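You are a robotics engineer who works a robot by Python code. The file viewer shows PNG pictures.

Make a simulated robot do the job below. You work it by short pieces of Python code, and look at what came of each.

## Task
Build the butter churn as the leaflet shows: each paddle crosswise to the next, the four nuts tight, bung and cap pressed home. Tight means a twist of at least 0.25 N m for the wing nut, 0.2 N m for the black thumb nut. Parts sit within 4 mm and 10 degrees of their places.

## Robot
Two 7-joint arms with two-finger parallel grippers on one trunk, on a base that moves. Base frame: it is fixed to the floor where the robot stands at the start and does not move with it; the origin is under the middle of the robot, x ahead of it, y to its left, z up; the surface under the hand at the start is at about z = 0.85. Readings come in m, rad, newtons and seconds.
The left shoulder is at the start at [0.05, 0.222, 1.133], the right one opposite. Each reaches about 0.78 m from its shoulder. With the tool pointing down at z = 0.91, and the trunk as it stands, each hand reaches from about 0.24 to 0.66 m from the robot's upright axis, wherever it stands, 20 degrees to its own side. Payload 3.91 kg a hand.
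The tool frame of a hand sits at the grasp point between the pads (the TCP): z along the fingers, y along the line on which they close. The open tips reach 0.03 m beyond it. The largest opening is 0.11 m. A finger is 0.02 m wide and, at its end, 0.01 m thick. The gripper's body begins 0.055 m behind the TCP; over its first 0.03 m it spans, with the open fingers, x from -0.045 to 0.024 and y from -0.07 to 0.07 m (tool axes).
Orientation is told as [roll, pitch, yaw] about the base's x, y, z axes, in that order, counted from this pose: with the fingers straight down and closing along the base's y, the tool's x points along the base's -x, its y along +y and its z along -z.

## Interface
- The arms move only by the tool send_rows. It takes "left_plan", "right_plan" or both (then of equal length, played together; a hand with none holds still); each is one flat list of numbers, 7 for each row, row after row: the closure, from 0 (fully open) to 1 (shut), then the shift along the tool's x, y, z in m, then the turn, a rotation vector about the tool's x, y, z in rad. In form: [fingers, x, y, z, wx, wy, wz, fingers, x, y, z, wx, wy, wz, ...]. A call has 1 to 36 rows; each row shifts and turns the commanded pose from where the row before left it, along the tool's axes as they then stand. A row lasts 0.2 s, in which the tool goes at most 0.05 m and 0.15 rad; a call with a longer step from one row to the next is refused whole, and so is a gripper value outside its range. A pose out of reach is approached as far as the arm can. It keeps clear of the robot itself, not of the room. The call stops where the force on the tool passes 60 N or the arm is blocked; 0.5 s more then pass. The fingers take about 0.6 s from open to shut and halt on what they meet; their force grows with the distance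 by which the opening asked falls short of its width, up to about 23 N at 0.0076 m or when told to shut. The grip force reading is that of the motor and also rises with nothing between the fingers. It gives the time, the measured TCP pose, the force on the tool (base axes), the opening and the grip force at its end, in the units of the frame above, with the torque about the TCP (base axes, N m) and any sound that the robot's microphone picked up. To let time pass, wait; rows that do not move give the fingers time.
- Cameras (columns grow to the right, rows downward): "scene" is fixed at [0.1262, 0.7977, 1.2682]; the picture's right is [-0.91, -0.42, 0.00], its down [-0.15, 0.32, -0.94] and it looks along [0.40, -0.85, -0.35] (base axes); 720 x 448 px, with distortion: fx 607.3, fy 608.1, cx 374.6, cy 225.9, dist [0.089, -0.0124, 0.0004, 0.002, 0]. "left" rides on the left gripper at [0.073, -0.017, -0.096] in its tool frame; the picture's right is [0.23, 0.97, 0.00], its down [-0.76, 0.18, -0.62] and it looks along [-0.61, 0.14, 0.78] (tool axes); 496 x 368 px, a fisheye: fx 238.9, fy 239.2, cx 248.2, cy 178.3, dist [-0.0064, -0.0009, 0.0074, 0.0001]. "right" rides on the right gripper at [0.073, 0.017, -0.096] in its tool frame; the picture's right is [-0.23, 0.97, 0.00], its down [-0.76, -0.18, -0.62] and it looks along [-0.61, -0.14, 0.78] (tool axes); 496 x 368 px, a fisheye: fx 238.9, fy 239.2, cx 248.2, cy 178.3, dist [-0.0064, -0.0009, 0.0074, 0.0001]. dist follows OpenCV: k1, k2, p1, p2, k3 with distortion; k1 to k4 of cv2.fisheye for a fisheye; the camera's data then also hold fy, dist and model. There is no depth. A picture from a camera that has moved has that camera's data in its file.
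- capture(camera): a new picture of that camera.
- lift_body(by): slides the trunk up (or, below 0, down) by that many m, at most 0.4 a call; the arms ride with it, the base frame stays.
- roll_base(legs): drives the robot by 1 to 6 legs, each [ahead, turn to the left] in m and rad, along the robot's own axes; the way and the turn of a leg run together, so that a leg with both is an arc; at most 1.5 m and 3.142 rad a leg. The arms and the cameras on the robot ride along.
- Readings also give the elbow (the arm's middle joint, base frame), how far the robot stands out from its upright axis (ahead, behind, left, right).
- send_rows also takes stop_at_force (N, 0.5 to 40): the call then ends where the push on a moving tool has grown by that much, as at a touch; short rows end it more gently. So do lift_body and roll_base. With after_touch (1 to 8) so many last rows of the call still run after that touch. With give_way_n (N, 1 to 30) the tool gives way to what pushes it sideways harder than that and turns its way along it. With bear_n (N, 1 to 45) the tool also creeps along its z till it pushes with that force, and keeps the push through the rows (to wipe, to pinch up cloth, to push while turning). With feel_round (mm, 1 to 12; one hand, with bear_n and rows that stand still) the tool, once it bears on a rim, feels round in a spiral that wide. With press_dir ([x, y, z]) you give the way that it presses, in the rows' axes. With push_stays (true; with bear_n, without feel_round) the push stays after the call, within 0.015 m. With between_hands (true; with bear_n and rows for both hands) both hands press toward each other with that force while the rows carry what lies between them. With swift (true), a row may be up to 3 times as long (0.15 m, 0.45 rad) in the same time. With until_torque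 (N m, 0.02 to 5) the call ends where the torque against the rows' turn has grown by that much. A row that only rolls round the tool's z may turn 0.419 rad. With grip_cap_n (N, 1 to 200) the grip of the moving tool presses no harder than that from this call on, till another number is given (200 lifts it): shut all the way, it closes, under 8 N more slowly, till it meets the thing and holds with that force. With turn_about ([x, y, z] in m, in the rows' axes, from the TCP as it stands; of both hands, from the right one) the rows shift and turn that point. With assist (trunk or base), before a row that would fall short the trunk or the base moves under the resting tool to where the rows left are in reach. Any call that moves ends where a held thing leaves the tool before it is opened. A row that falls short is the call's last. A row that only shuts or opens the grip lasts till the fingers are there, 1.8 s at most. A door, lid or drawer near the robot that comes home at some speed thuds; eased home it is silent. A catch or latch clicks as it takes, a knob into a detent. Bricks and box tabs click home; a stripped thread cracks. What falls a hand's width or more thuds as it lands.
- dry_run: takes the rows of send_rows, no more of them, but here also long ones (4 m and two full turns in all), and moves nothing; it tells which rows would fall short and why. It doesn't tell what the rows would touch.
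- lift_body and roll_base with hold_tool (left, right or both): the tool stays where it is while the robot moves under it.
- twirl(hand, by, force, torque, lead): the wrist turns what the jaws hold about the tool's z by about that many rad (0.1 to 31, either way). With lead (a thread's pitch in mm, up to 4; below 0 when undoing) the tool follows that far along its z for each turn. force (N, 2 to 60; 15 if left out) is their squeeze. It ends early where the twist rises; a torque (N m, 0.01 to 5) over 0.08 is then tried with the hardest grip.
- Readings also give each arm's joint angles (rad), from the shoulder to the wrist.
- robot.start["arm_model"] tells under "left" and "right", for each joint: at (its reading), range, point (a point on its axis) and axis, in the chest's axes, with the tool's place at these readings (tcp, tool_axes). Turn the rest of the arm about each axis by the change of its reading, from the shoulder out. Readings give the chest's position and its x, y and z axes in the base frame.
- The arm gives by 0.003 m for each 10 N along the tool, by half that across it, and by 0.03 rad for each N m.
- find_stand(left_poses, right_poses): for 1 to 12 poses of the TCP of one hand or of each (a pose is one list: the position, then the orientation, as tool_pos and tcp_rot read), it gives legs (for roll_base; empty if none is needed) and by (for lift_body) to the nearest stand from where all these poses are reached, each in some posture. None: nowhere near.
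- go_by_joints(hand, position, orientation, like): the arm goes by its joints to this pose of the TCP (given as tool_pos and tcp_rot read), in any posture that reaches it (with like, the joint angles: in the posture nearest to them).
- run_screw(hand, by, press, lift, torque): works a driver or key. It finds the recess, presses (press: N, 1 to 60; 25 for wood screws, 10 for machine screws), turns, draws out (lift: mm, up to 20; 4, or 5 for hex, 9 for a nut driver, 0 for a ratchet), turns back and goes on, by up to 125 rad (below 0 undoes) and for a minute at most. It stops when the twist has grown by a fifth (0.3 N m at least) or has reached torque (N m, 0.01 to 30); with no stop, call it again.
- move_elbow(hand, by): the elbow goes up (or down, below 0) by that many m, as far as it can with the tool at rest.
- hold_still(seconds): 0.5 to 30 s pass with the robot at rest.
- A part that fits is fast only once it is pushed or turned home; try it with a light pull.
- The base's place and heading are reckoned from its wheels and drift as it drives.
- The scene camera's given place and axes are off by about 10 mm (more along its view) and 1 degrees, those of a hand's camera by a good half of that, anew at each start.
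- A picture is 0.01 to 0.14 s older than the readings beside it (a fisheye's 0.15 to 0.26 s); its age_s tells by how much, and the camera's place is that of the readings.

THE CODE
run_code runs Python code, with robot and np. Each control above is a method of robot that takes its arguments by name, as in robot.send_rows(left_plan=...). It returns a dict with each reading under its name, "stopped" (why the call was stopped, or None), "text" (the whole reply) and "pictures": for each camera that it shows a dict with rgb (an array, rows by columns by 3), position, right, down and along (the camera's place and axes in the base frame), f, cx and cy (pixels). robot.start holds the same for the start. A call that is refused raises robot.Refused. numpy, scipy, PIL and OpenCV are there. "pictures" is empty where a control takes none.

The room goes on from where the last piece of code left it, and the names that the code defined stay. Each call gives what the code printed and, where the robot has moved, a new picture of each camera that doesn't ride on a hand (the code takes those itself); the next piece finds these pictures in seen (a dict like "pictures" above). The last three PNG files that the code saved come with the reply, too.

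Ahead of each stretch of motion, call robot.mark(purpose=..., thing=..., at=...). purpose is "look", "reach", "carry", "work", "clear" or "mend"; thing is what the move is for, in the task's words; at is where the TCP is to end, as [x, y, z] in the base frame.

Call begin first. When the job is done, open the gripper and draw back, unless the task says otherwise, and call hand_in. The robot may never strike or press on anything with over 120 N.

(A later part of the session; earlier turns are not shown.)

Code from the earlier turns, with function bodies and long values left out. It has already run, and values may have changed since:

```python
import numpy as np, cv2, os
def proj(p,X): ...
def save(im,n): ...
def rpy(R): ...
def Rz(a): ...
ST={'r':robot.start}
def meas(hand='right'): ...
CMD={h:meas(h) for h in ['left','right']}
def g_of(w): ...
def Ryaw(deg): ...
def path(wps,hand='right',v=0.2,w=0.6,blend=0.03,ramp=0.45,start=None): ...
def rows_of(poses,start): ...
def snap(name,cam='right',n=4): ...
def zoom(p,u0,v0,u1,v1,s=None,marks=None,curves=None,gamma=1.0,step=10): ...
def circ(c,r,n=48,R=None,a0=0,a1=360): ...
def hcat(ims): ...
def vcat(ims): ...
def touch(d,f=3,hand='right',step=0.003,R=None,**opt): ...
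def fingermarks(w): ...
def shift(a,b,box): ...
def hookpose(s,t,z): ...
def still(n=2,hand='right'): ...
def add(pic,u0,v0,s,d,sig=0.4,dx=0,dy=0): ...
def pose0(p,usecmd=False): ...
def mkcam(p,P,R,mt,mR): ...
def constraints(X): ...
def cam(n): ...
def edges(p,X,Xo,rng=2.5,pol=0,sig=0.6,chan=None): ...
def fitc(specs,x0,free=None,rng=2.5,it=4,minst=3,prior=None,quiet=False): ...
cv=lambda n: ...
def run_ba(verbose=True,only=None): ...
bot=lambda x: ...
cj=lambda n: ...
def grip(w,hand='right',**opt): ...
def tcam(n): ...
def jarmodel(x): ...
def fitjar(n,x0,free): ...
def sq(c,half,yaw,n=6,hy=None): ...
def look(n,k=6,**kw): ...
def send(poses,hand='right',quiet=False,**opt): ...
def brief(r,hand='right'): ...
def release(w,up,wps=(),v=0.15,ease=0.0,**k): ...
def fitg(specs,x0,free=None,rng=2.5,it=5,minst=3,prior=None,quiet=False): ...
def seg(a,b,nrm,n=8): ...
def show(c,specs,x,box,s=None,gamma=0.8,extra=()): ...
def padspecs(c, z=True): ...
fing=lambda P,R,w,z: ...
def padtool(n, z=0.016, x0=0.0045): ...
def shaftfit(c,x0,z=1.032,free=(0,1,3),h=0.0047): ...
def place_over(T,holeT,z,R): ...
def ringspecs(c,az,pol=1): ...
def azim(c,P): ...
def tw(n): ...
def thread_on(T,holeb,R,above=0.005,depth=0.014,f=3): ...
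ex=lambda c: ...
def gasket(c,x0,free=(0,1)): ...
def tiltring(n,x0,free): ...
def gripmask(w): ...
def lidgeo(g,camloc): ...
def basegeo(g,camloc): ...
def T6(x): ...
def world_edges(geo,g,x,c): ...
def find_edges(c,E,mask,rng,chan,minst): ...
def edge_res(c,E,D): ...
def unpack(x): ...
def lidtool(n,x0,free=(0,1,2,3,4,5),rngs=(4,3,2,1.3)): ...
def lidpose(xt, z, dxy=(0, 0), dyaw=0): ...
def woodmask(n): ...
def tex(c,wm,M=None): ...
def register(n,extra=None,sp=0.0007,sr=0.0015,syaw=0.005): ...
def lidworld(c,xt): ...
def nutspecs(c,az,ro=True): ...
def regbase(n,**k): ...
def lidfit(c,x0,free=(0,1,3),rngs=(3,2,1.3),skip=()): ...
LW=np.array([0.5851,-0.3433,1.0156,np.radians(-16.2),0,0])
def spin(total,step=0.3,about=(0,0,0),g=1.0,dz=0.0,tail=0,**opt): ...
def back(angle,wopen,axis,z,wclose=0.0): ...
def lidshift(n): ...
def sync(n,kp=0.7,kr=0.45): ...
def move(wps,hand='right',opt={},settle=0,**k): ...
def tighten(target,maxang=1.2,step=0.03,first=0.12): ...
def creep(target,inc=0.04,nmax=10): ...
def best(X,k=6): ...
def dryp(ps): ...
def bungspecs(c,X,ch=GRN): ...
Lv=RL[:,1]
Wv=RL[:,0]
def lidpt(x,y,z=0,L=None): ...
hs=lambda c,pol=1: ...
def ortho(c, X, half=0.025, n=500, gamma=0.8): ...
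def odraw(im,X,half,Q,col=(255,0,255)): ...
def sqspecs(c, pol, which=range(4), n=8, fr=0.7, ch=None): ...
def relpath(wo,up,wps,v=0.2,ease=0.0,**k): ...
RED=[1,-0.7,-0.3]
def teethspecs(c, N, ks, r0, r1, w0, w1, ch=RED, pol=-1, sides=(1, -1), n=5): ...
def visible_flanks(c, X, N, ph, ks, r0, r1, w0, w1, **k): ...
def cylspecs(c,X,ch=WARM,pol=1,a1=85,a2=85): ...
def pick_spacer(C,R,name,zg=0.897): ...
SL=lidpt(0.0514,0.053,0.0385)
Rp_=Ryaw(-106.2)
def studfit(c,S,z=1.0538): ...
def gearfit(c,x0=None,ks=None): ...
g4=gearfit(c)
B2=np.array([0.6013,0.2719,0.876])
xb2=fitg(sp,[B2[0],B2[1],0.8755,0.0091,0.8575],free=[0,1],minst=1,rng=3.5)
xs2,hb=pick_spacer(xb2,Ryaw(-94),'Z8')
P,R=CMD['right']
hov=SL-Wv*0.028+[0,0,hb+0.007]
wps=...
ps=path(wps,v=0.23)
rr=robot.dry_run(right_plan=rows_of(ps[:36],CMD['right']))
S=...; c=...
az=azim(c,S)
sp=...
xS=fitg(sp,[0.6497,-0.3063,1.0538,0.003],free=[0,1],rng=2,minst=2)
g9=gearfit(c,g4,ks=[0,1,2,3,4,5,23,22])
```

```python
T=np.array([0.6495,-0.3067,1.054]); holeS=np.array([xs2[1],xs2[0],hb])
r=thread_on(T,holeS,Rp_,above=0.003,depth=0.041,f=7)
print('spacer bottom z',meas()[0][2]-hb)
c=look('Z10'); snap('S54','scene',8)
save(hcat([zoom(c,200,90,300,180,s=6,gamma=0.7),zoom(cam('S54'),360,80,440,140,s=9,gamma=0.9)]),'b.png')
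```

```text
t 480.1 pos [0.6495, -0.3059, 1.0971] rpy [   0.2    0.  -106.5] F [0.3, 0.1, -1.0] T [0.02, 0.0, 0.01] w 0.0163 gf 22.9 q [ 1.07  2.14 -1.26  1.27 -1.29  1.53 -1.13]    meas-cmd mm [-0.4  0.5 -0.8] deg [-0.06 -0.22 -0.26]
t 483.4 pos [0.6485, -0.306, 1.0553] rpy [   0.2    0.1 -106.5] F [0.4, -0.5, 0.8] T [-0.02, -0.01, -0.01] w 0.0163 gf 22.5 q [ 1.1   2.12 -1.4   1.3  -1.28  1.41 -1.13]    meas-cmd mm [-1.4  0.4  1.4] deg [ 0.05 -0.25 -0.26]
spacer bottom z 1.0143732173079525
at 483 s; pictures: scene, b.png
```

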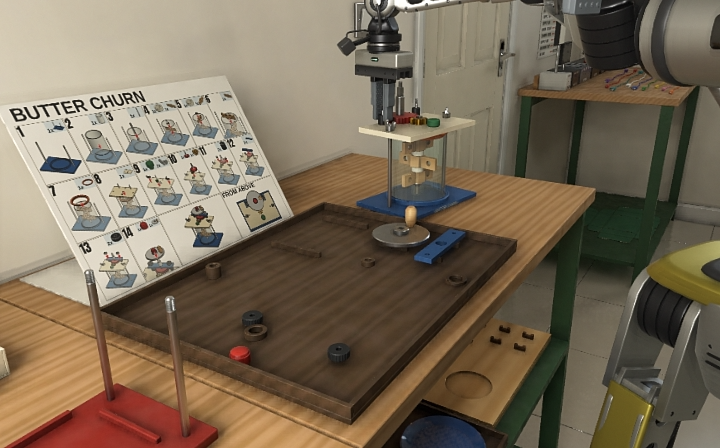

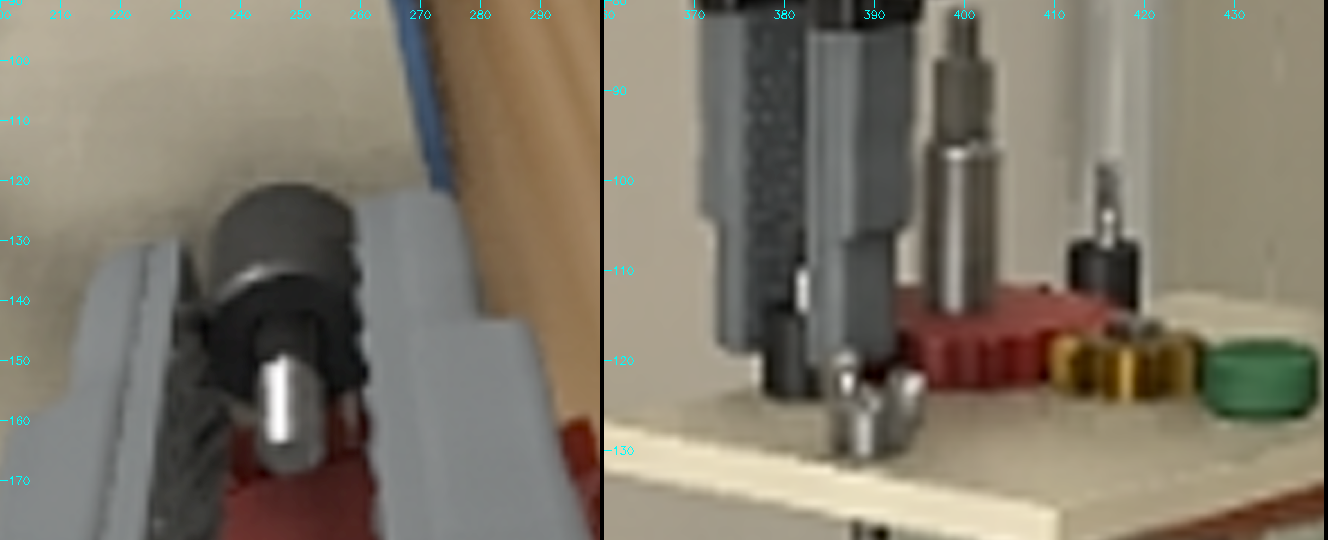

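```python
BLU=[-1,0,1]
def brpt(x,a,b,dz=0): # a across (back), b along (left)
    y=x[3]*100; return np.array(x[:3])+Rz(y)@np.array([a,b,dz])
def brspecs(c,x0,holes=(0,1,-1),edges_=True):
    # x: cx,cy,z,yaw/100,half pitch,r centre,r small,half width,half length,thickness
    o=[]; v=Rz(x0[3]*100).T@(c['position']-np.array(x0[:3]))
    for h in holes:
        az=azim(c,brpt(x0,0,h*x0[4])); ri=5 if h==0 else 6
        o.append((c,(lambda h,az,ri:lambda x,dr:circ(brpt(x,0,h*x[4]),x[ri]+dr,24,None,az-80,az+80))(h,az,ri),1,BLU))
        o.append((c,(lambda h,az,ri:lambda x,dr:circ(brpt(x,0,h*x[4]),x[ri]+dr,24,None,az+100,az+260))(h,az,ri),1,[1,1,1]))
    if edges_:
        for s in(1,-1):
            near=s*v[0]>x0[7]
            o.append((c,(lambda s,near:lambda x,dr:np.array([brpt(x,s*(x[7]+dr),b,-x[9] if near else 0) for b in np.linspace(-0.062,0.062,30)]))(s,near),-1,BLU))
            near=s*v[1]>x0[8]
            o.append((c,(lambda s,near:lambda x,dr:np.array([brpt(x,a,s*(x[8]+dr),-x[9] if near else 0) for a in np.linspace(-0.012,0.012,10)]))(s,near),-1,BLU))
    return o
xr0=np.array([0.4376,-0.0914,0.875,np.radians(-4.3)/100,0.053,0.0095,0.0036,0.016,0.070,0.008])
Xr=xr0[:3]
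save(vcat([ortho(cam(n),Xr,half=0.085,n=900)[330:570] for n in['U1','Y1','S54']]),'a.png')
```

```text
at 483 s; pictures: a.png
```

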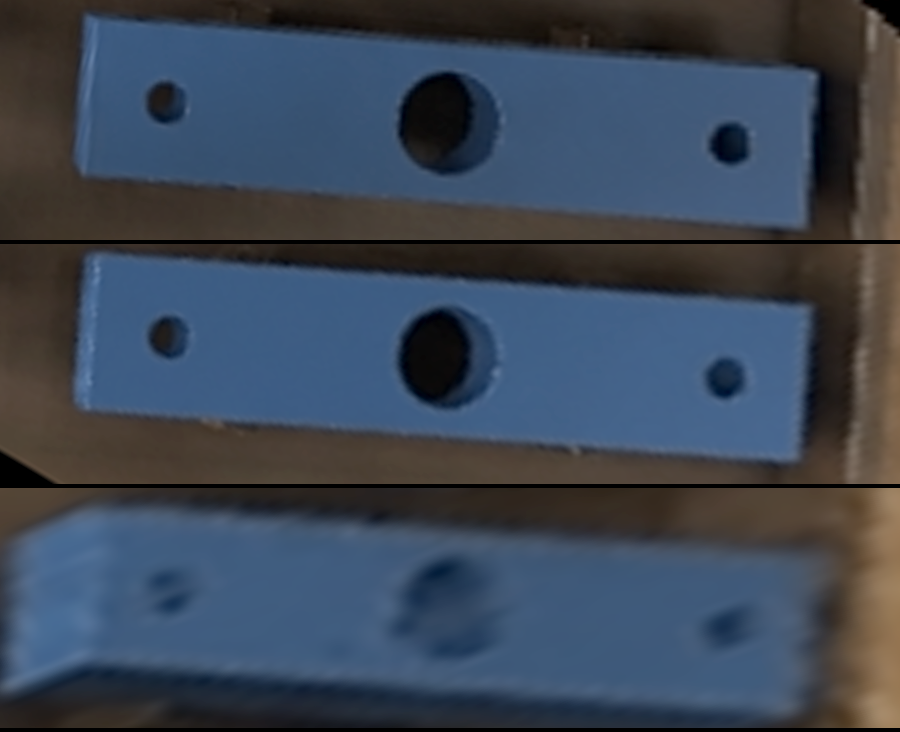

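```python
Cb=np.array([0.4374,-0.0908,0.876])
robot.mark(purpose='reach',thing='blue bridge',at=[0.4374,-0.0908,0.895])
ps=relpath(0.034,0.044,[(np.array([0.57,-0.21,1.10]),Ryaw(-102),0.05),(np.array([0.46,-0.11,1.0]),Ryaw(-95),0.052),(Cb+[0,0,0.075],Ryaw(-94.2)),(Cb+[0,0,0.052],Ryaw(-94.2),0.052,0.1)],v=0.22,ease=0.001)
rr=robot.dry_run(right_plan=rows_of(ps[:36],CMD['right'])); print(len(ps),rr['text'][:600])
if 'every row is in reach' in rr['text']:
    r=send(ps+[ps[-1]]*2)
    c=look('BR1'); xr0=np.array([*Cb,np.radians(-4.3)/100,0.053,0.0095,0.0037,0.015,0.068,0.008])
    sp=brspecs(c,xr0,holes=(0,1)); sp=sp[:4]+[sp[4],sp[5],sp[6]]
    xr=fitg(sp,xr0,free=[0,1,3,5,6,7,8]); print(np.degrees(xr[3]*100))
    save(show(c,sp,xr,(170,10,330,230),s=4.5,gamma=0.8),'a.png')
```

```text
17 every row is in reach
t 487.6 pos [0.4389, -0.0895, 0.9279] rpy [ -0.1  -0.2 -94.3] F [0.0, 0.2, -0.6] T [0.0, 0.01, -0.02] w 0.0527 gf 0.0 q [ 1.    2.06 -1.65  2.41 -1.85  0.99 -0.09]    meas-cmd mm [ 1.5  1.3 -0.1] deg [-0.17  0.07 -0.11]
fit [ 0.4383 -0.0916  0.876  -0.0007  0.053   0.0095  0.0038  0.0149  0.068   0.008 ] n 166 med px 0.1
-4.209385861506916
at 488 s; pictures: scene, a.png
```

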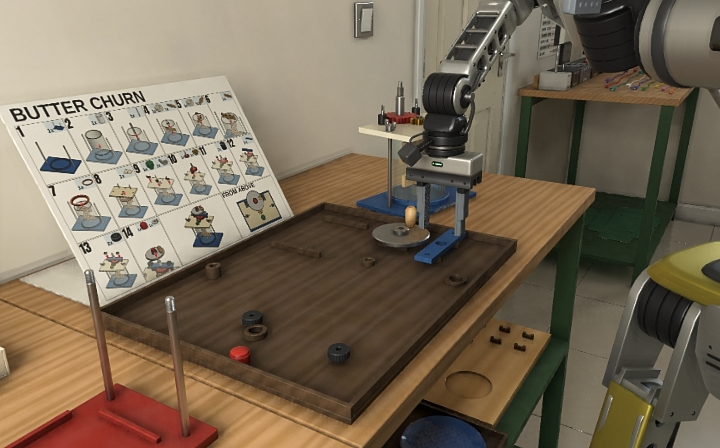

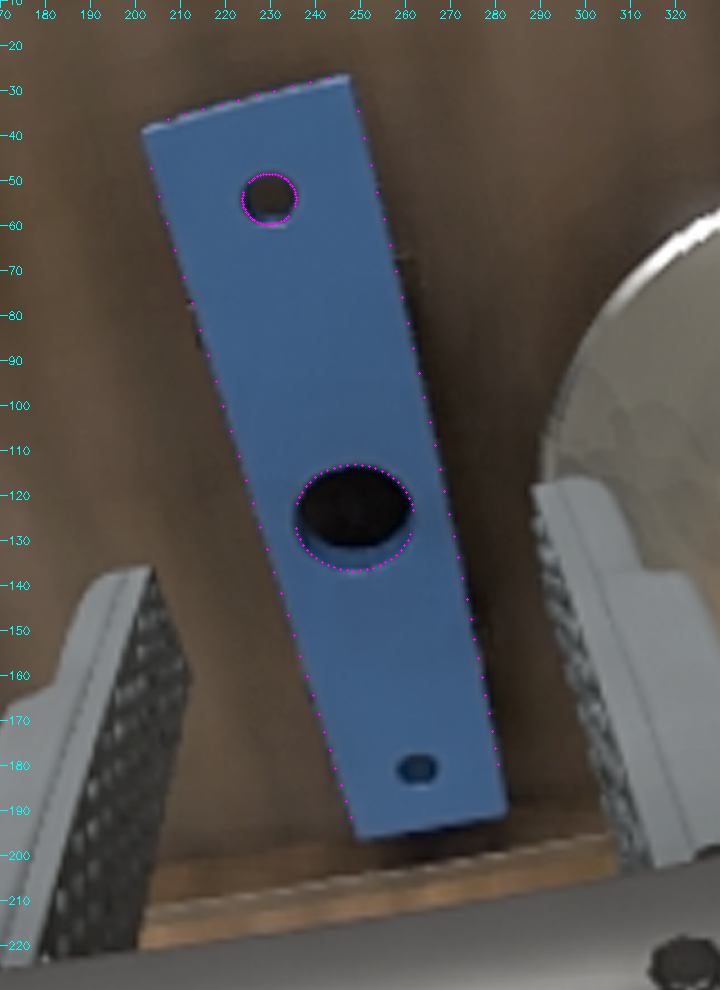

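```python
Xw=np.array([0.475,-0.095,0.876])
im=ortho(c,Xw,half=0.06,n=800)
Pg=np.array([xr[0]-0.0008,xr[1],0.895]); Rg=Ryaw(-94.2)
odraw(im,Xw,0.06,fing(Pg,Rg,0.037,0.876),(0,255,0)); odraw(im,Xw,0.06,circ([0.5168,-0.1055,0.876],0.045,90))
im2=ortho(cam('Y1'),Xw,half=0.06,n=800); odraw(im2,Xw,0.06,fing(Pg,Rg,0.037,0.876),(0,255,0)); odraw(im2,Xw,0.06,circ([0.5168,-0.1055,0.876],0.045,90))
save(hcat([im[:,150:750],im2[:,150:750]]),'a.png')
```

```text
at 488 s; pictures: a.png
```

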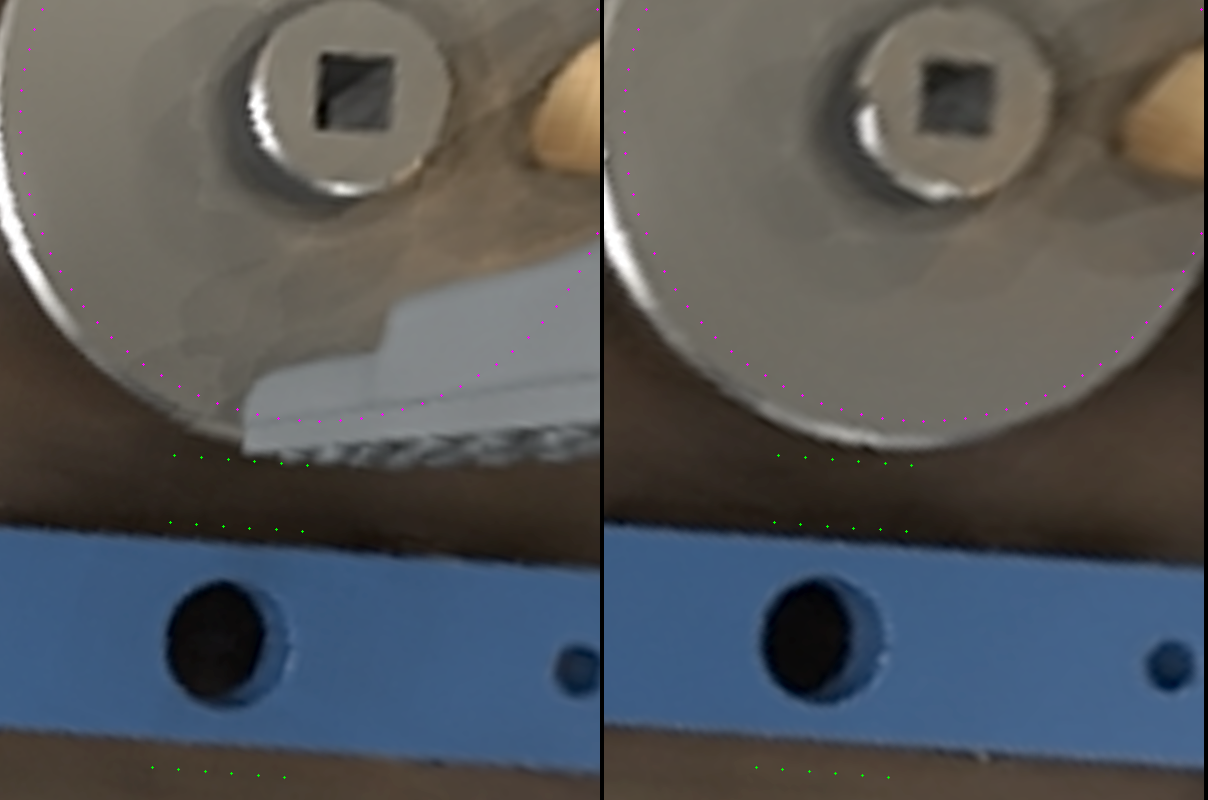

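```python
move([(np.r_[Pg[:2],0.915],Rg,0.036),(np.r_[Pg[:2],0.909],Rg,0.036)],v=0.06,ramp=0.3)
r=touch([0,0,-0.0135],f=3,step=0.0045)
if not r['stopped']:
    P,R=CMD['right']; send([(P+[0.0007,0,0],R,g_of(0.028)),(P+[0.0007,0,0],R,1.0),(P+[0.0007,0,0],R,1.0)])
    c=look('BR2'); t=tw('BR2'); zt=0.876-CMD['right'][0][2]
    xt0=np.array([0,0,zt,0,0.053,0.0095,0.0038,0.0149,0.068,0.008])
    def brspecs_t(t,xt0):
        o=brspecs(t,xt0,holes=(0,1,-1),edges_=False)
        for s in(1,-1): o.append((t,(lambda s:lambda x,dr:np.array([brpt(x,s*(x[7]+dr),b,-x[9] if s>0 else 0) for b in np.linspace(0.018,0.064,20)]))(s),-1,BLU))
        return o
    sp=brspecs_t(t,xt0); xtb=fitg(sp,xt0,free=[0,1,2,3]); print(zt,np.degrees(xtb[3]*100))
    save(show(t,sp,xtb,(170,10,330,230),s=4.5,gamma=0.8),'a.png')
```

```text
t 488.7 pos [0.4378, -0.0907, 0.9068] rpy [ -0.1  -0.2 -94.3] F [0.5, -0.7, 0.6] T [0.0, -0.02, -0.02] w 0.0363 gf 0.0 q [ 0.97  2.01 -1.7   2.38 -1.92  0.94 -0.05]    meas-cmd mm [ 0.3  0.9 -2.2] deg [-0.17  0.07 -0.11]
t 489.7 pos [0.4379, -0.0908, 0.8938] rpy [ -0.1  -0.2 -94.3] F [-0.3, -0.9, -0.1] T [0.02, 0.0, -0.02] w 0.0363 gf 0.1 q [ 0.96  1.98 -1.74  2.36 -1.97  0.9  -0.02]    meas-cmd mm [ 0.4  0.8 -1.7] deg [-0.17  0.07 -0.11]
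t 490.9 pos [0.4378, -0.0912, 0.8948] rpy [ -0.1  -0.3 -94.3] F [0.4, -0.7, 0.1] T [-0.02, -0.04, 0.0] w 0.0296 gf 22.7 q [ 0.96  1.97 -1.74  2.35 -1.97  0.9  -0.02]    meas-cmd mm [-0.4  0.4 -0.7] deg [-0.28  0.08 -0.11]
fit [-0.0001  0.0003 -0.0192 -0.      0.053   0.0095  0.0038  0.0149  0.068   0.008 ] n 184 med px 0.1
-0.019169092613351868 -0.006575704261295566
at 491 s; pictures: scene, a.png
```

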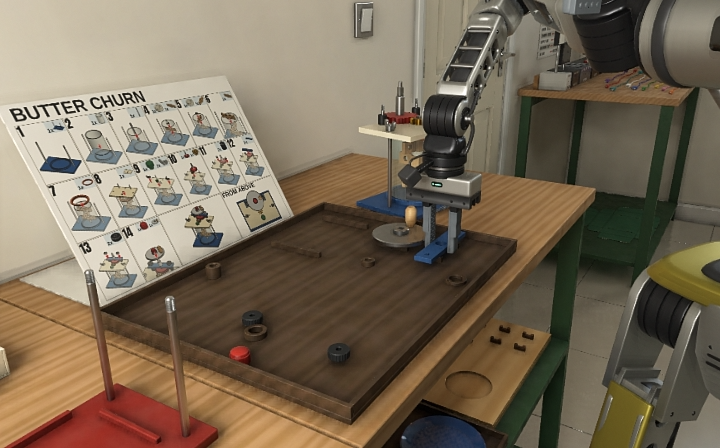

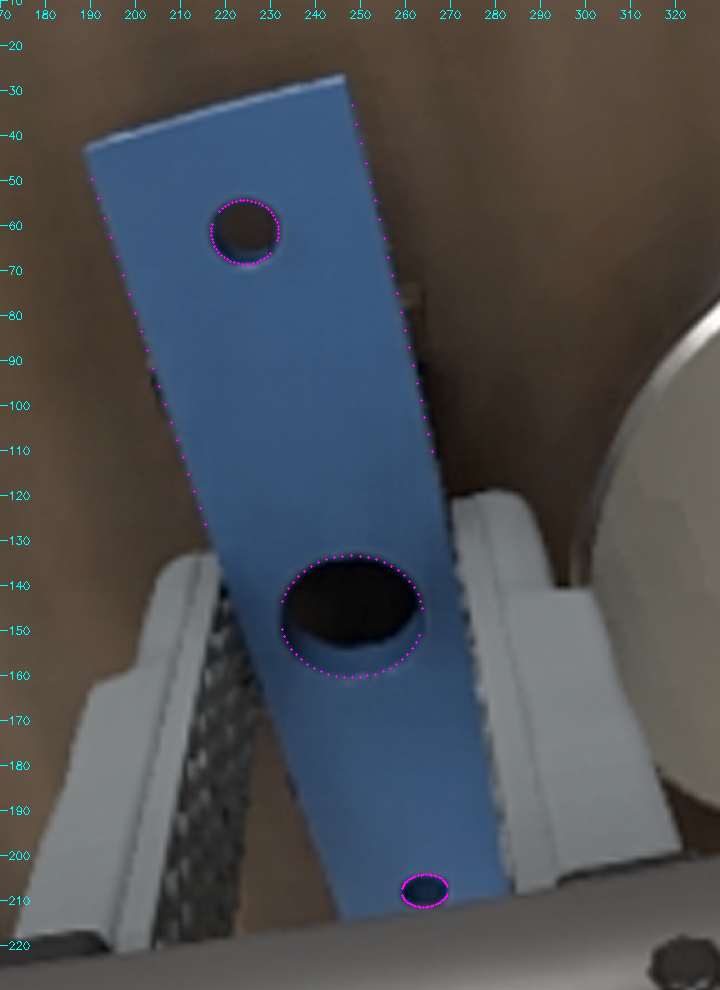

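```python
Ga=np.array([0.6343,-0.3572,1.0924]); Rbp=Ryaw(-106.3); holeB=np.array([xtb[1],xtb[0],0.0272])
robot.mark(purpose='carry',thing='blue bridge',at=[0.6343,-0.3572,1.063])
P,R=CMD['right']
top=place_over(Ga,holeB,1.0924+0.0272+0.02,Rbp)
wps=[(P+[0,0,0.05],R,None,0.12),(np.array([0.47,-0.11,1.04]),Ryaw(-96)),(np.array([0.545,-0.18,1.135]),Ryaw(-100)),(top+[0,0,0.004],Rbp),(top+[0,0,-0.012],Rbp,None,0.06),(top+[0,0,-0.024],Rbp,None,0.05)]
ps=path(wps,v=0.2); rr=robot.dry_run(right_plan=rows_of(ps[:36],CMD['right'])); print(len(ps),rr['text'][:600])
for p,_,_ in ps[3:]: print(np.round(Rz(LW[3]).T@(p-LW[:3])-[0,0,0.03],3))
```

```text
19 every row is in reach
[-0.206  0.2   -0.09 ]
[-0.194  0.197 -0.055]
[-0.179  0.192 -0.019]
[-0.157  0.183  0.013]
[-0.131  0.17   0.04 ]
[-0.105  0.156  0.067]
[-0.077  0.136  0.086]
[-0.05   0.109  0.092]
[-0.023  0.08   0.093]
[0.004 0.051 0.095]
[0.031 0.022 0.096]
[0.048 0.004 0.093]
[0.051 0.    0.083]
[0.051 0.    0.074]
[0.051 0.    0.07 ]
[0.051 0.    0.07 ]
at 491 s; pictures: scene
```

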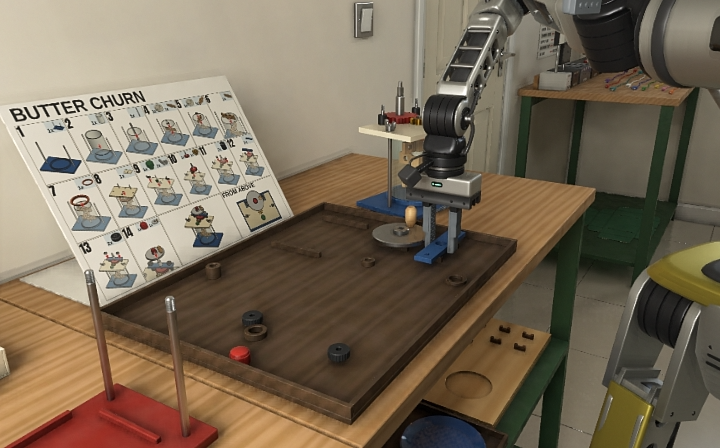

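```python
r=send(ps+[ps[-1]]*2)
c=look('BR3'); t=tw('BR3'); snap('S55','scene',8)
sp=brspecs_t(t,xtb); xtb3=fitg([sp[0],sp[1],sp[3],sp[6],sp[7]],xtb,free=[0,1,3]); print(np.degrees(xtb3[3]*100))
gb=gearfit(c,g4,ks=[22,23,0,1,2,3,4,11,12,10,9]); print(np.degrees(gb[4]*100))
P,R=CMD['right']
pts=list(circ([0.6490,-0.3065,1.053],0.003,16))+list(circ([0.6343,-0.3572,1.0924],0.0035,16))
save(zoom(c,170,20,330,230,s=4.5,gamma=0.8,curves=[proj(c,pts)]),'a.png'); save(zoom(cam('S55'),350,50,450,140,s=9,gamma=0.9),'b.png'); print(P)
```

```text
t 495.2 pos [0.6342, -0.3572, 1.1144] rpy [  -0.1   -0.2 -106.3] F [-0.4, -0.2, -2.0] T [0.02, 0.0, 0.05] w 0.0296 gf 22.6 q [ 1.12  2.18 -1.28  1.17 -1.31  1.6  -1.29]    meas-cmd mm [-0.1  0.3 -1.2] deg [-0.15  0.1   0.02]
fit [-0.0002  0.0003 -0.0192 -0.      0.053   0.0095  0.0038  0.0149  0.068   0.008 ] n 111 med px 0.2
-0.011547807736937839
fit [ 0.6342 -0.3567  1.0262 -0.0002 -0.0042] n 38 med px 0.11
-24.11792665833429
[ 0.6342 -0.3576  1.1147]
at 495 s; pictures: scene, a.png, b.png
```

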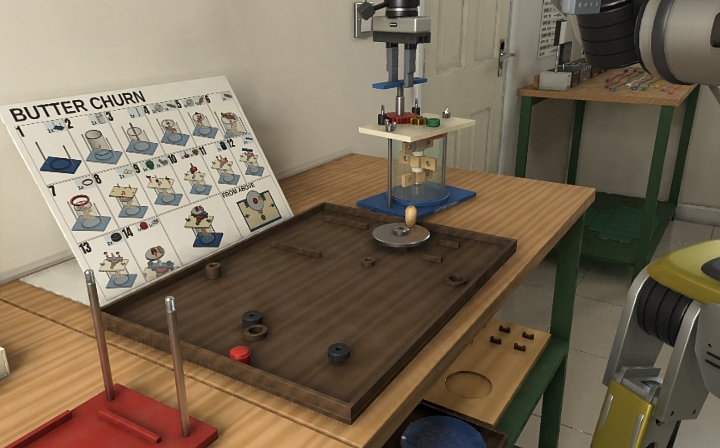

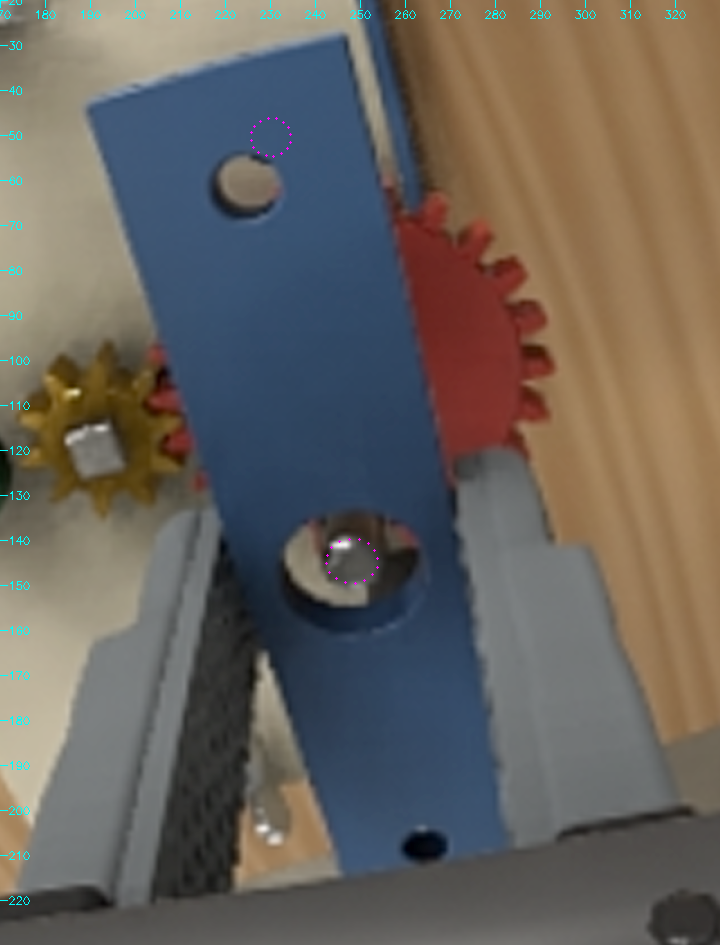

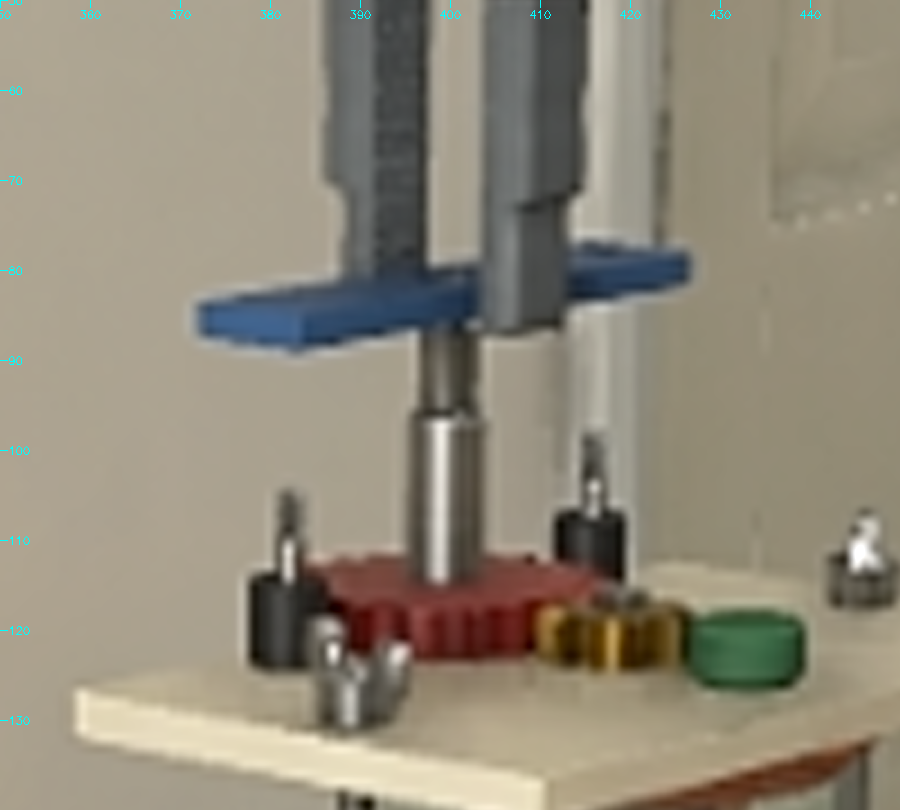

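```python
P,R=CMD['right']; P2=P+[0.0001,0.0002,0]
ps=[(P2+[0,0,-z],R,1.0) for z in np.linspace(0.0045,0.054,12)]
r=send(ps,stop_at_force=6)
print('bridge bottom z',meas()[0][2]-0.0272)
c=look('BR4'); snap('S56','scene',8)
save(zoom(c,170,20,330,230,s=4.5,gamma=0.8),'a.png'); save(zoom(cam('S56'),350,50,450,140,s=9,gamma=0.9),'b.png')
```

```text
t 498.0 pos [0.6347, -0.3582, 1.0632] rpy [   0.1   -0.2 -106.3] F [0.7, -0.2, 3.1] T [0.01, -0.02, 0.04] w 0.0296 gf 22.8 q [ 1.19  2.17 -1.45  1.21 -1.3   1.46 -1.27]    meas-cmd mm [ 0.4 -0.8  2.5] deg [-0.13 -0.13  0.  ]
bridge bottom z 1.036
at 498 s; pictures: scene, a.png, b.png
```

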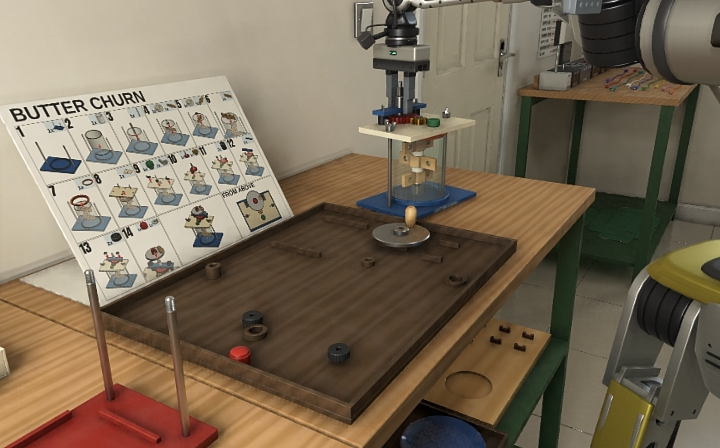

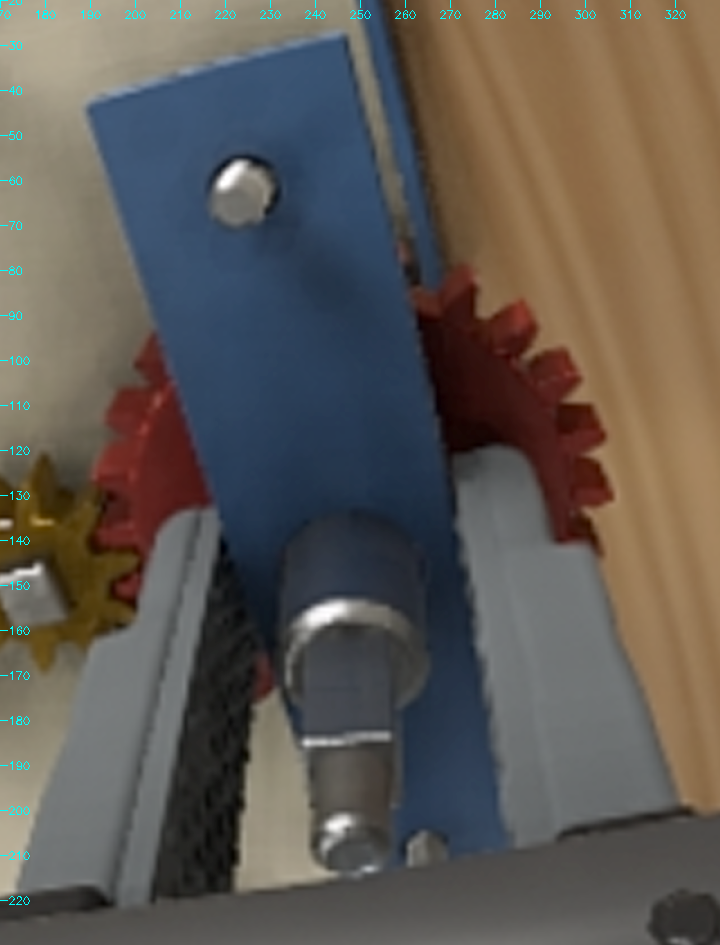

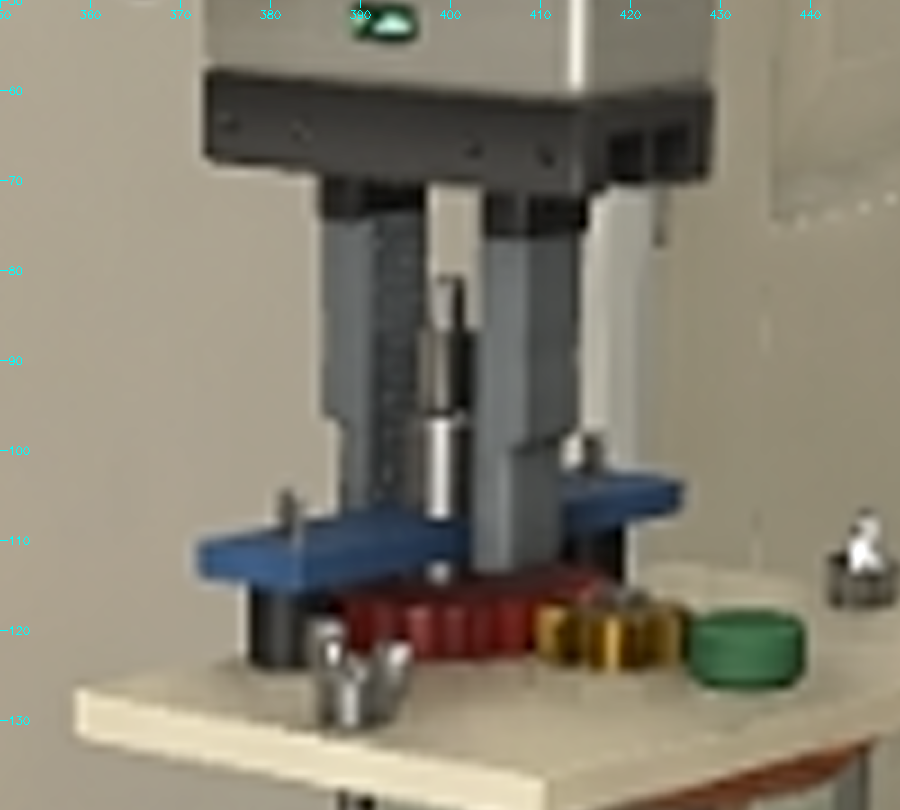

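```python
BRW=np.r_[CMD['right'][0]+CMD['right'][1]@[xtb3[1],xtb3[0],0.0192]]; print(BRW)
N1=np.array([0.433,0.2587,0.871])
robot.mark(purpose='reach',thing='black thumb nut',at=[0.433,0.2587,0.89])
ps=relpath(0.046,0.05,[(lidpt(0.05,0.06,0.115),Ryaw(-104),None,0.16),(np.array([0.56,-0.05,1.09]),Ryaw(-70)),(np.array([0.45,0.2,0.99]),Ryaw(-28)),(N1+[0,0,0.075],Ryaw(-20)),(N1+[0,0,0.053],Ryaw(-20),0.046,0.1)],v=0.23,ease=0.002)
rr=robot.dry_run(right_plan=rows_of(ps[:36],CMD['right'])); print(len(ps),rr['text'][:600])
for p,R_,_ in ps[:10]: print(np.round(Rz(LW[3]).T@(p-LW[:3])-[0,0,0.03],3),round(np.degrees(rpy(R_)[2]),1))
```

```text
[ 0.6346 -0.3577  1.0439]
24 every row is in reach
[ 0.052 -0.     0.019] -106.3
[ 0.052 -0.     0.019] -106.3
[ 0.052 -0.     0.02 ] -106.3
[ 0.052 -0.     0.031] -106.3
[0.052 0.001 0.053] -106.2
[0.051 0.016 0.072] -105.7
[0.049 0.045 0.08 ] -104.3
[0.035 0.079 0.081] -100.8
[0.01  0.115 0.075] -95.3
[-0.017  0.152  0.068] -89.5
at 498 s; pictures: scene
```

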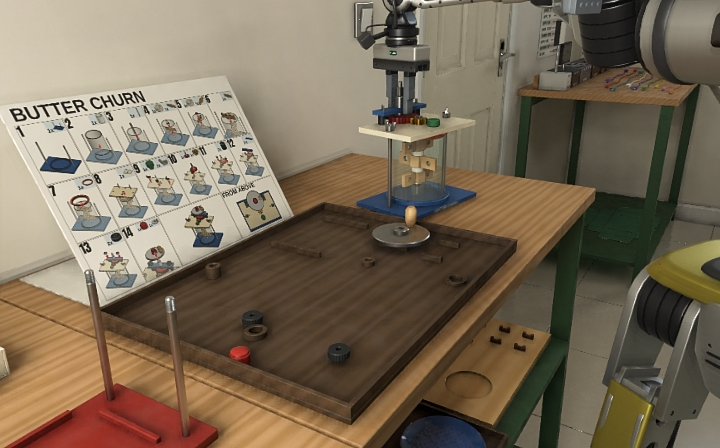

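```python
r=send(ps+[ps[-1]]*2)
c=look('TN1'); sp=cylspecs(c,N1)
xn=fitg(sp,[N1[0],N1[1],0.869,0.0125,0.857],free=[0,1,3],minst=1,rng=3.5)
cs=cam('S56')
save(hcat([show(c,sp,xn,(215,85,285,155),s=9,gamma=0.6),zoom(cs,322,338,356,372,s=18,gamma=0.6,curves=[proj(cs,circ([xn[0],xn[1],z],xn[3])) for z in(0.856,0.870)])]),'a.png')
```

```text
t 503.3 pos [0.4332, 0.2599, 0.9247] rpy [  0.    0.  -20.3] F [-0.1, -0.7, 1.3] T [0.03, 0.03, -0.01] w 0.0456 gf 0.2 q [ 1.    0.75 -1.14  1.68 -1.97  1.63 -0.99]    meas-cmd mm [0.2 1.2 0.7] deg [ 0.    0.   -0.34]
fit [0.4361 0.2578 0.869  0.0128 0.857 ] n 49 med px 0.1
at 503 s; pictures: scene, a.png
```

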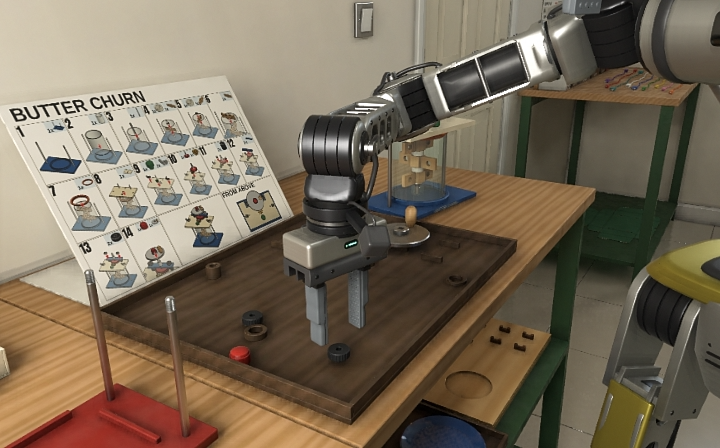

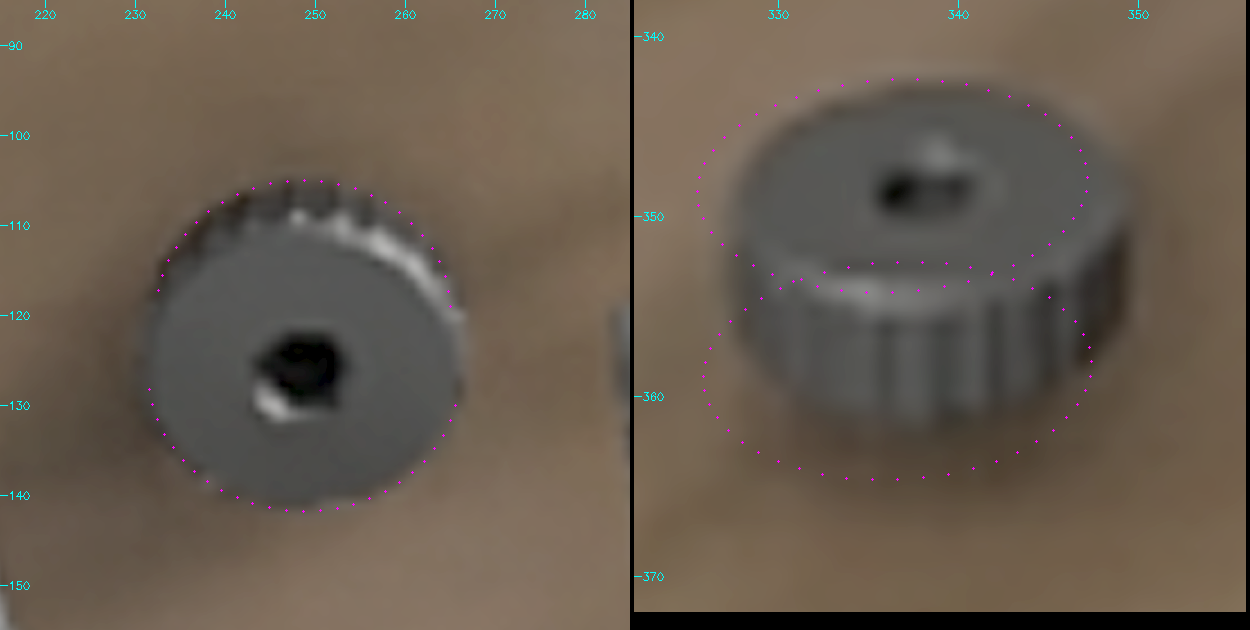

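```python
print(best(N1,8))
views=['TN1','Z7']+[b[1] for b in best(N1,8) if b[1] not in('TN1','Z7')][:2]
sp=sum([cylspecs(cam(n),N1) for n in views[:2]],[])+cylspecs(cs,N1)
xn2=fitg(sp,[0.434,0.2585,0.8695,0.0127,0.860],minst=1,rng=2.5)
ims=[]
for n in views[:3]+['S56']:
    cc=cam(n); uv=proj(cc,N1-[0,0,0.006])[0]; ims.append(show(cc,cylspecs(cc,N1),xn2,(uv[0]-25,uv[1]-25,uv[0]+25,uv[1]+25),s=6.5,gamma=0.6))
save(hcat(ims),'a.png'); print(views)
```

```text
[(np.float64(0.156), 'T2', array([305., 137.])), (np.float64(0.162), 'X1', array([310.,  20.])), (np.float64(0.17), 'Q2', array([173., 164.])), (np.float64(0.174), 'TN1', array([248., 124.])), (np.float64(0.182), 'G2', array([31., 38.])), (np.float64(0.186), 'T1', array([299., 115.])), (np.float64(0.198), 'Q1', array([185., 139.])), (np.float64(0.207), 'G1', array([67., 28.]))]
fit [0.4341 0.259  0.8723 0.013  0.8641] n 126 med px 0.11
['TN1', 'Z7', 'T2', 'X1']
at 503 s; pictures: a.png
```

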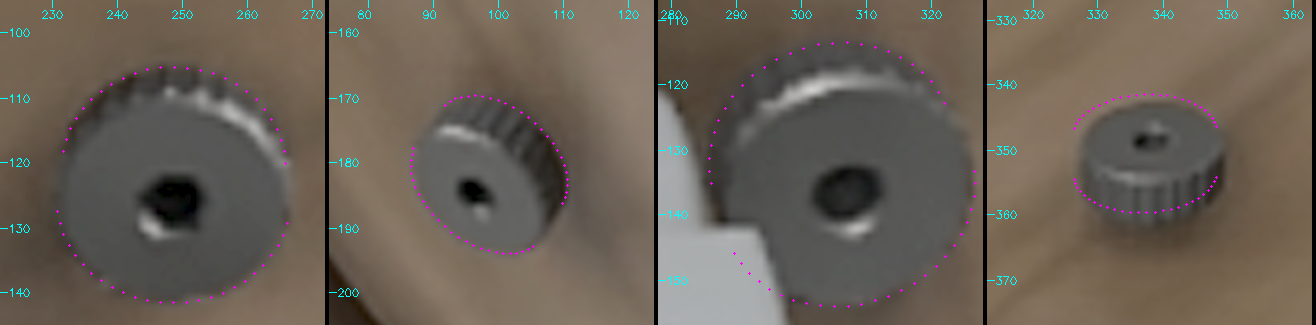

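```python
def pick_nut(C,R,name,zg=0.890):
    move([(np.r_[C[:2],zg+0.016],R,0.042),(np.r_[C[:2],zg],R,0.038)],v=0.08,ramp=0.3)
    grip(0.0); P,R=CMD['right']; send([(P,R,1.0)])
    c=look(name); t=tw(name); z=CMD['right'][0][2]; X=np.array([0,0,0.8715-z])
    sp=cylspecs(t,X,a1=45,a2=50); x=fitg(sp,[0,0,0.8715-z,0.013,0.8635-z],free=[0,1],minst=1)
    save(show(t,sp,x,(210,105,290,180),s=9,gamma=0.6,extra=[circ(x[:3]+[0,0,0.001],0.0036)]),'a.png'); return x,z-0.8565
xn1,hb=pick_nut([0.4342,0.2589],Ryaw(-20),'TN2'); print(hb)
```

```text
t 504.7 pos [0.4345, 0.2585, 0.8892] rpy [  0.3   0.3 -19.9] F [-0.1, -0.3, -0.1] T [-0.02, -0.01, 0.01] w 0.0378 gf 0.1 q [ 0.95  0.74 -1.17  1.63 -2.01  1.55 -1.02]    meas-cmd mm [ 0.3 -0.4 -0.8] deg [0.39 0.23 0.06]
t 505.3 pos [0.4345, 0.2586, 0.889] rpy [  0.2   0.3 -19.9] F [0.1, -0.4, -0.3] T [0.02, -0.01, 0.04] w 0.0243 gf 23.2 q [ 0.95  0.74 -1.17  1.63 -2.01  1.55 -1.02]    meas-cmd mm [ 0.3 -0.3 -1. ] deg [0.28 0.26 0.06]
t 505.6 pos [0.4345, 0.2586, 0.8891] rpy [  0.3   0.3 -19.9] F [0.1, 0.2, 0.1] T [-0.04, -0.03, 0.01] w 0.0245 gf 22.5 q [ 0.95  0.74 -1.17  1.63 -2.01  1.55 -1.02]    meas-cmd mm [ 0.3 -0.3 -0.9] deg [0.39 0.23 0.06]
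fit [-0.0001 -0.0005 -0.0181  0.013  -0.0261] n 51 med px 0.3
0.03309048004470294
at 506 s; pictures: scene, a.png
```

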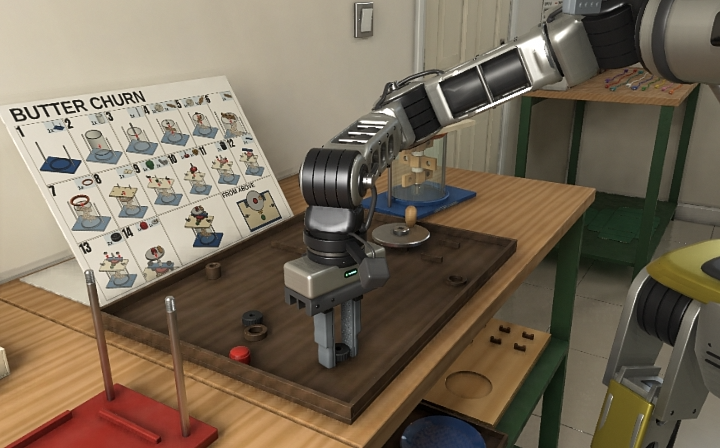

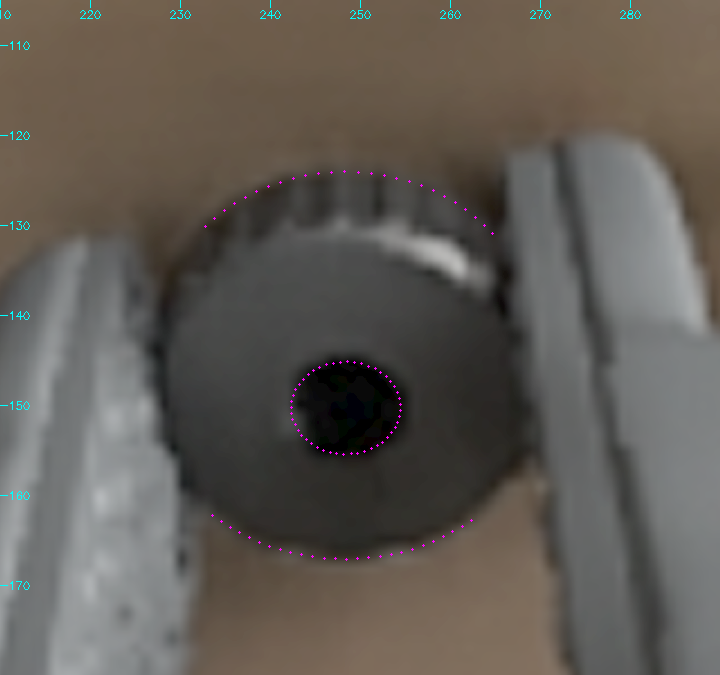

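```python
StR=np.array([0.6194,-0.4081,1.0535]); StL=np.array([0.6490,-0.3065,1.0535]); Rt=Ryaw(-25)
holeN=np.array([xn1[1],xn1[0],hb])
robot.mark(purpose='carry',thing='black thumb nut',at=[0.6194,-0.4081,1.082])
P,R=CMD['right']; hov=place_over(StR,holeN,StR[2]+hb+0.007,Rt)
wps=[(P+[0,0,0.04],R,None,0.13),(np.array([0.45,0.17,1.01]),Ryaw(-20.5)),(lidpt(-0.045,0.17,0.09),Ryaw(-23)),(lidpt(-0.012,-0.01,0.09),Ryaw(-24.5)),(lidpt(0.015,-0.053,0.086),Rt,None,0.15),(hov,Rt,None,0.08)]
ps=path(wps,v=0.23); rr=robot.dry_run(right_plan=rows_of(ps[:36],CMD['right'])); print(len(ps),rr['text'][:600])
for p,R_,_ in ps[-10:]: print(np.round(Rz(LW[3]).T@(p-LW[:3])-[0,0,0.033],3),round(np.degrees(rpy(R_)[2]),1))
```

```text
24 every row is in reach
[-0.039  0.134  0.057] -23.3
[-0.03   0.089  0.057] -23.7
[-0.022  0.046  0.057] -24.0
[-0.013  0.004  0.057] -24.4
[ 0.    -0.029  0.055] -24.7
[ 0.016 -0.048  0.053] -24.9
[ 0.032 -0.053  0.049] -25.0
[ 0.044 -0.053  0.046] -25.0
[ 0.05  -0.052  0.045] -25.0
[ 0.051 -0.052  0.045] -25.0
at 506 s; pictures: scene
```

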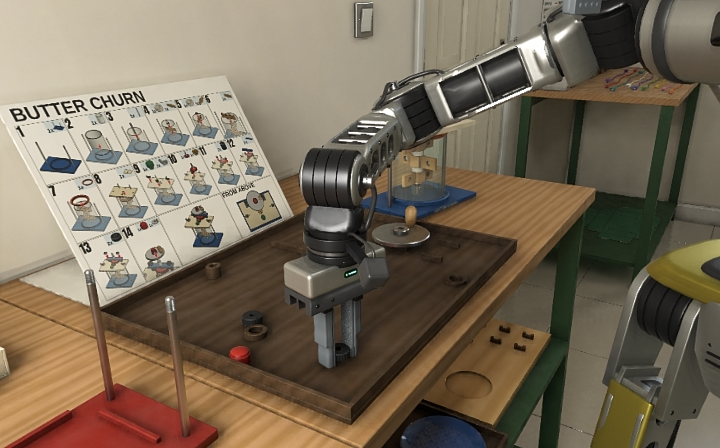

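```python
r=send(ps+[ps[-1]]*2)
c=look('TN3'); t=tw('TN3'); snap('S57','scene',8)
sp=cylspecs(t,np.array([0,0,-0.018]),ch=[0,0,1],a1=40,a2=45); xn3=fitg(sp,xn1,free=[0,1],minst=1)
gb=gearfit(c,g4,ks=[10,11,12,13,14,15,16,17]); print(np.degrees(gb[4]*100))
L5=lidfit(c,LW)
xbw=np.array([*BRW,np.radians(-16.3)/100,0.053,0.0095,0.0038,0.0149,0.068,0.008])
rect=lambda x,dz=0:np.array([brpt(x,a,b,dz) for a in(-x[7],x[7]) for b in np.linspace(-x[8],x[8],40)]+[brpt(x,a,b,dz) for b in(-x[8],x[8]) for a in np.linspace(-x[7],x[7],10)])
save(zoom(c,170,40,400,200,s=5,gamma=0.8,curves=[proj(c,rect(xbw)),proj(c,circ(StL,0.003,12)),proj(c,circ(StR-[0,0,0.0098],0.0038,16))]),'a.png'); save(zoom(cam('S57'),370,60,450,130,s=11,gamma=0.9),'b.png'); print(CMD['right'][0])
```

```text
t 510.9 pos [0.6188, -0.4063, 1.0969] rpy [ -0.2  -0.3 -24.7] F [-0.4, 0.3, 0.8] T [0.01, 0.0, 0.02] w 0.0245 gf 22.9 q [ 1.2   2.22 -1.39  1.08 -1.32  1.56 -2.85]    meas-cmd mm [-0.2  1.5  3.3] deg [-0.33 -0.16  0.3 ]
fit [-0.0003 -0.0006 -0.0181  0.013  -0.0261] n 49 med px 0.2
fit [ 0.6353 -0.357   1.0262 -0.0002 -0.0042] n 34 med px 0.18
-23.982773437546335
lid [ 0.5864 -0.3431  1.0156] [-16.24   0.     0.  ] n 59 med 0.36
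[ 0.6182 -0.4068  1.0968]
at 511 s; pictures: scene, a.png, b.png
```

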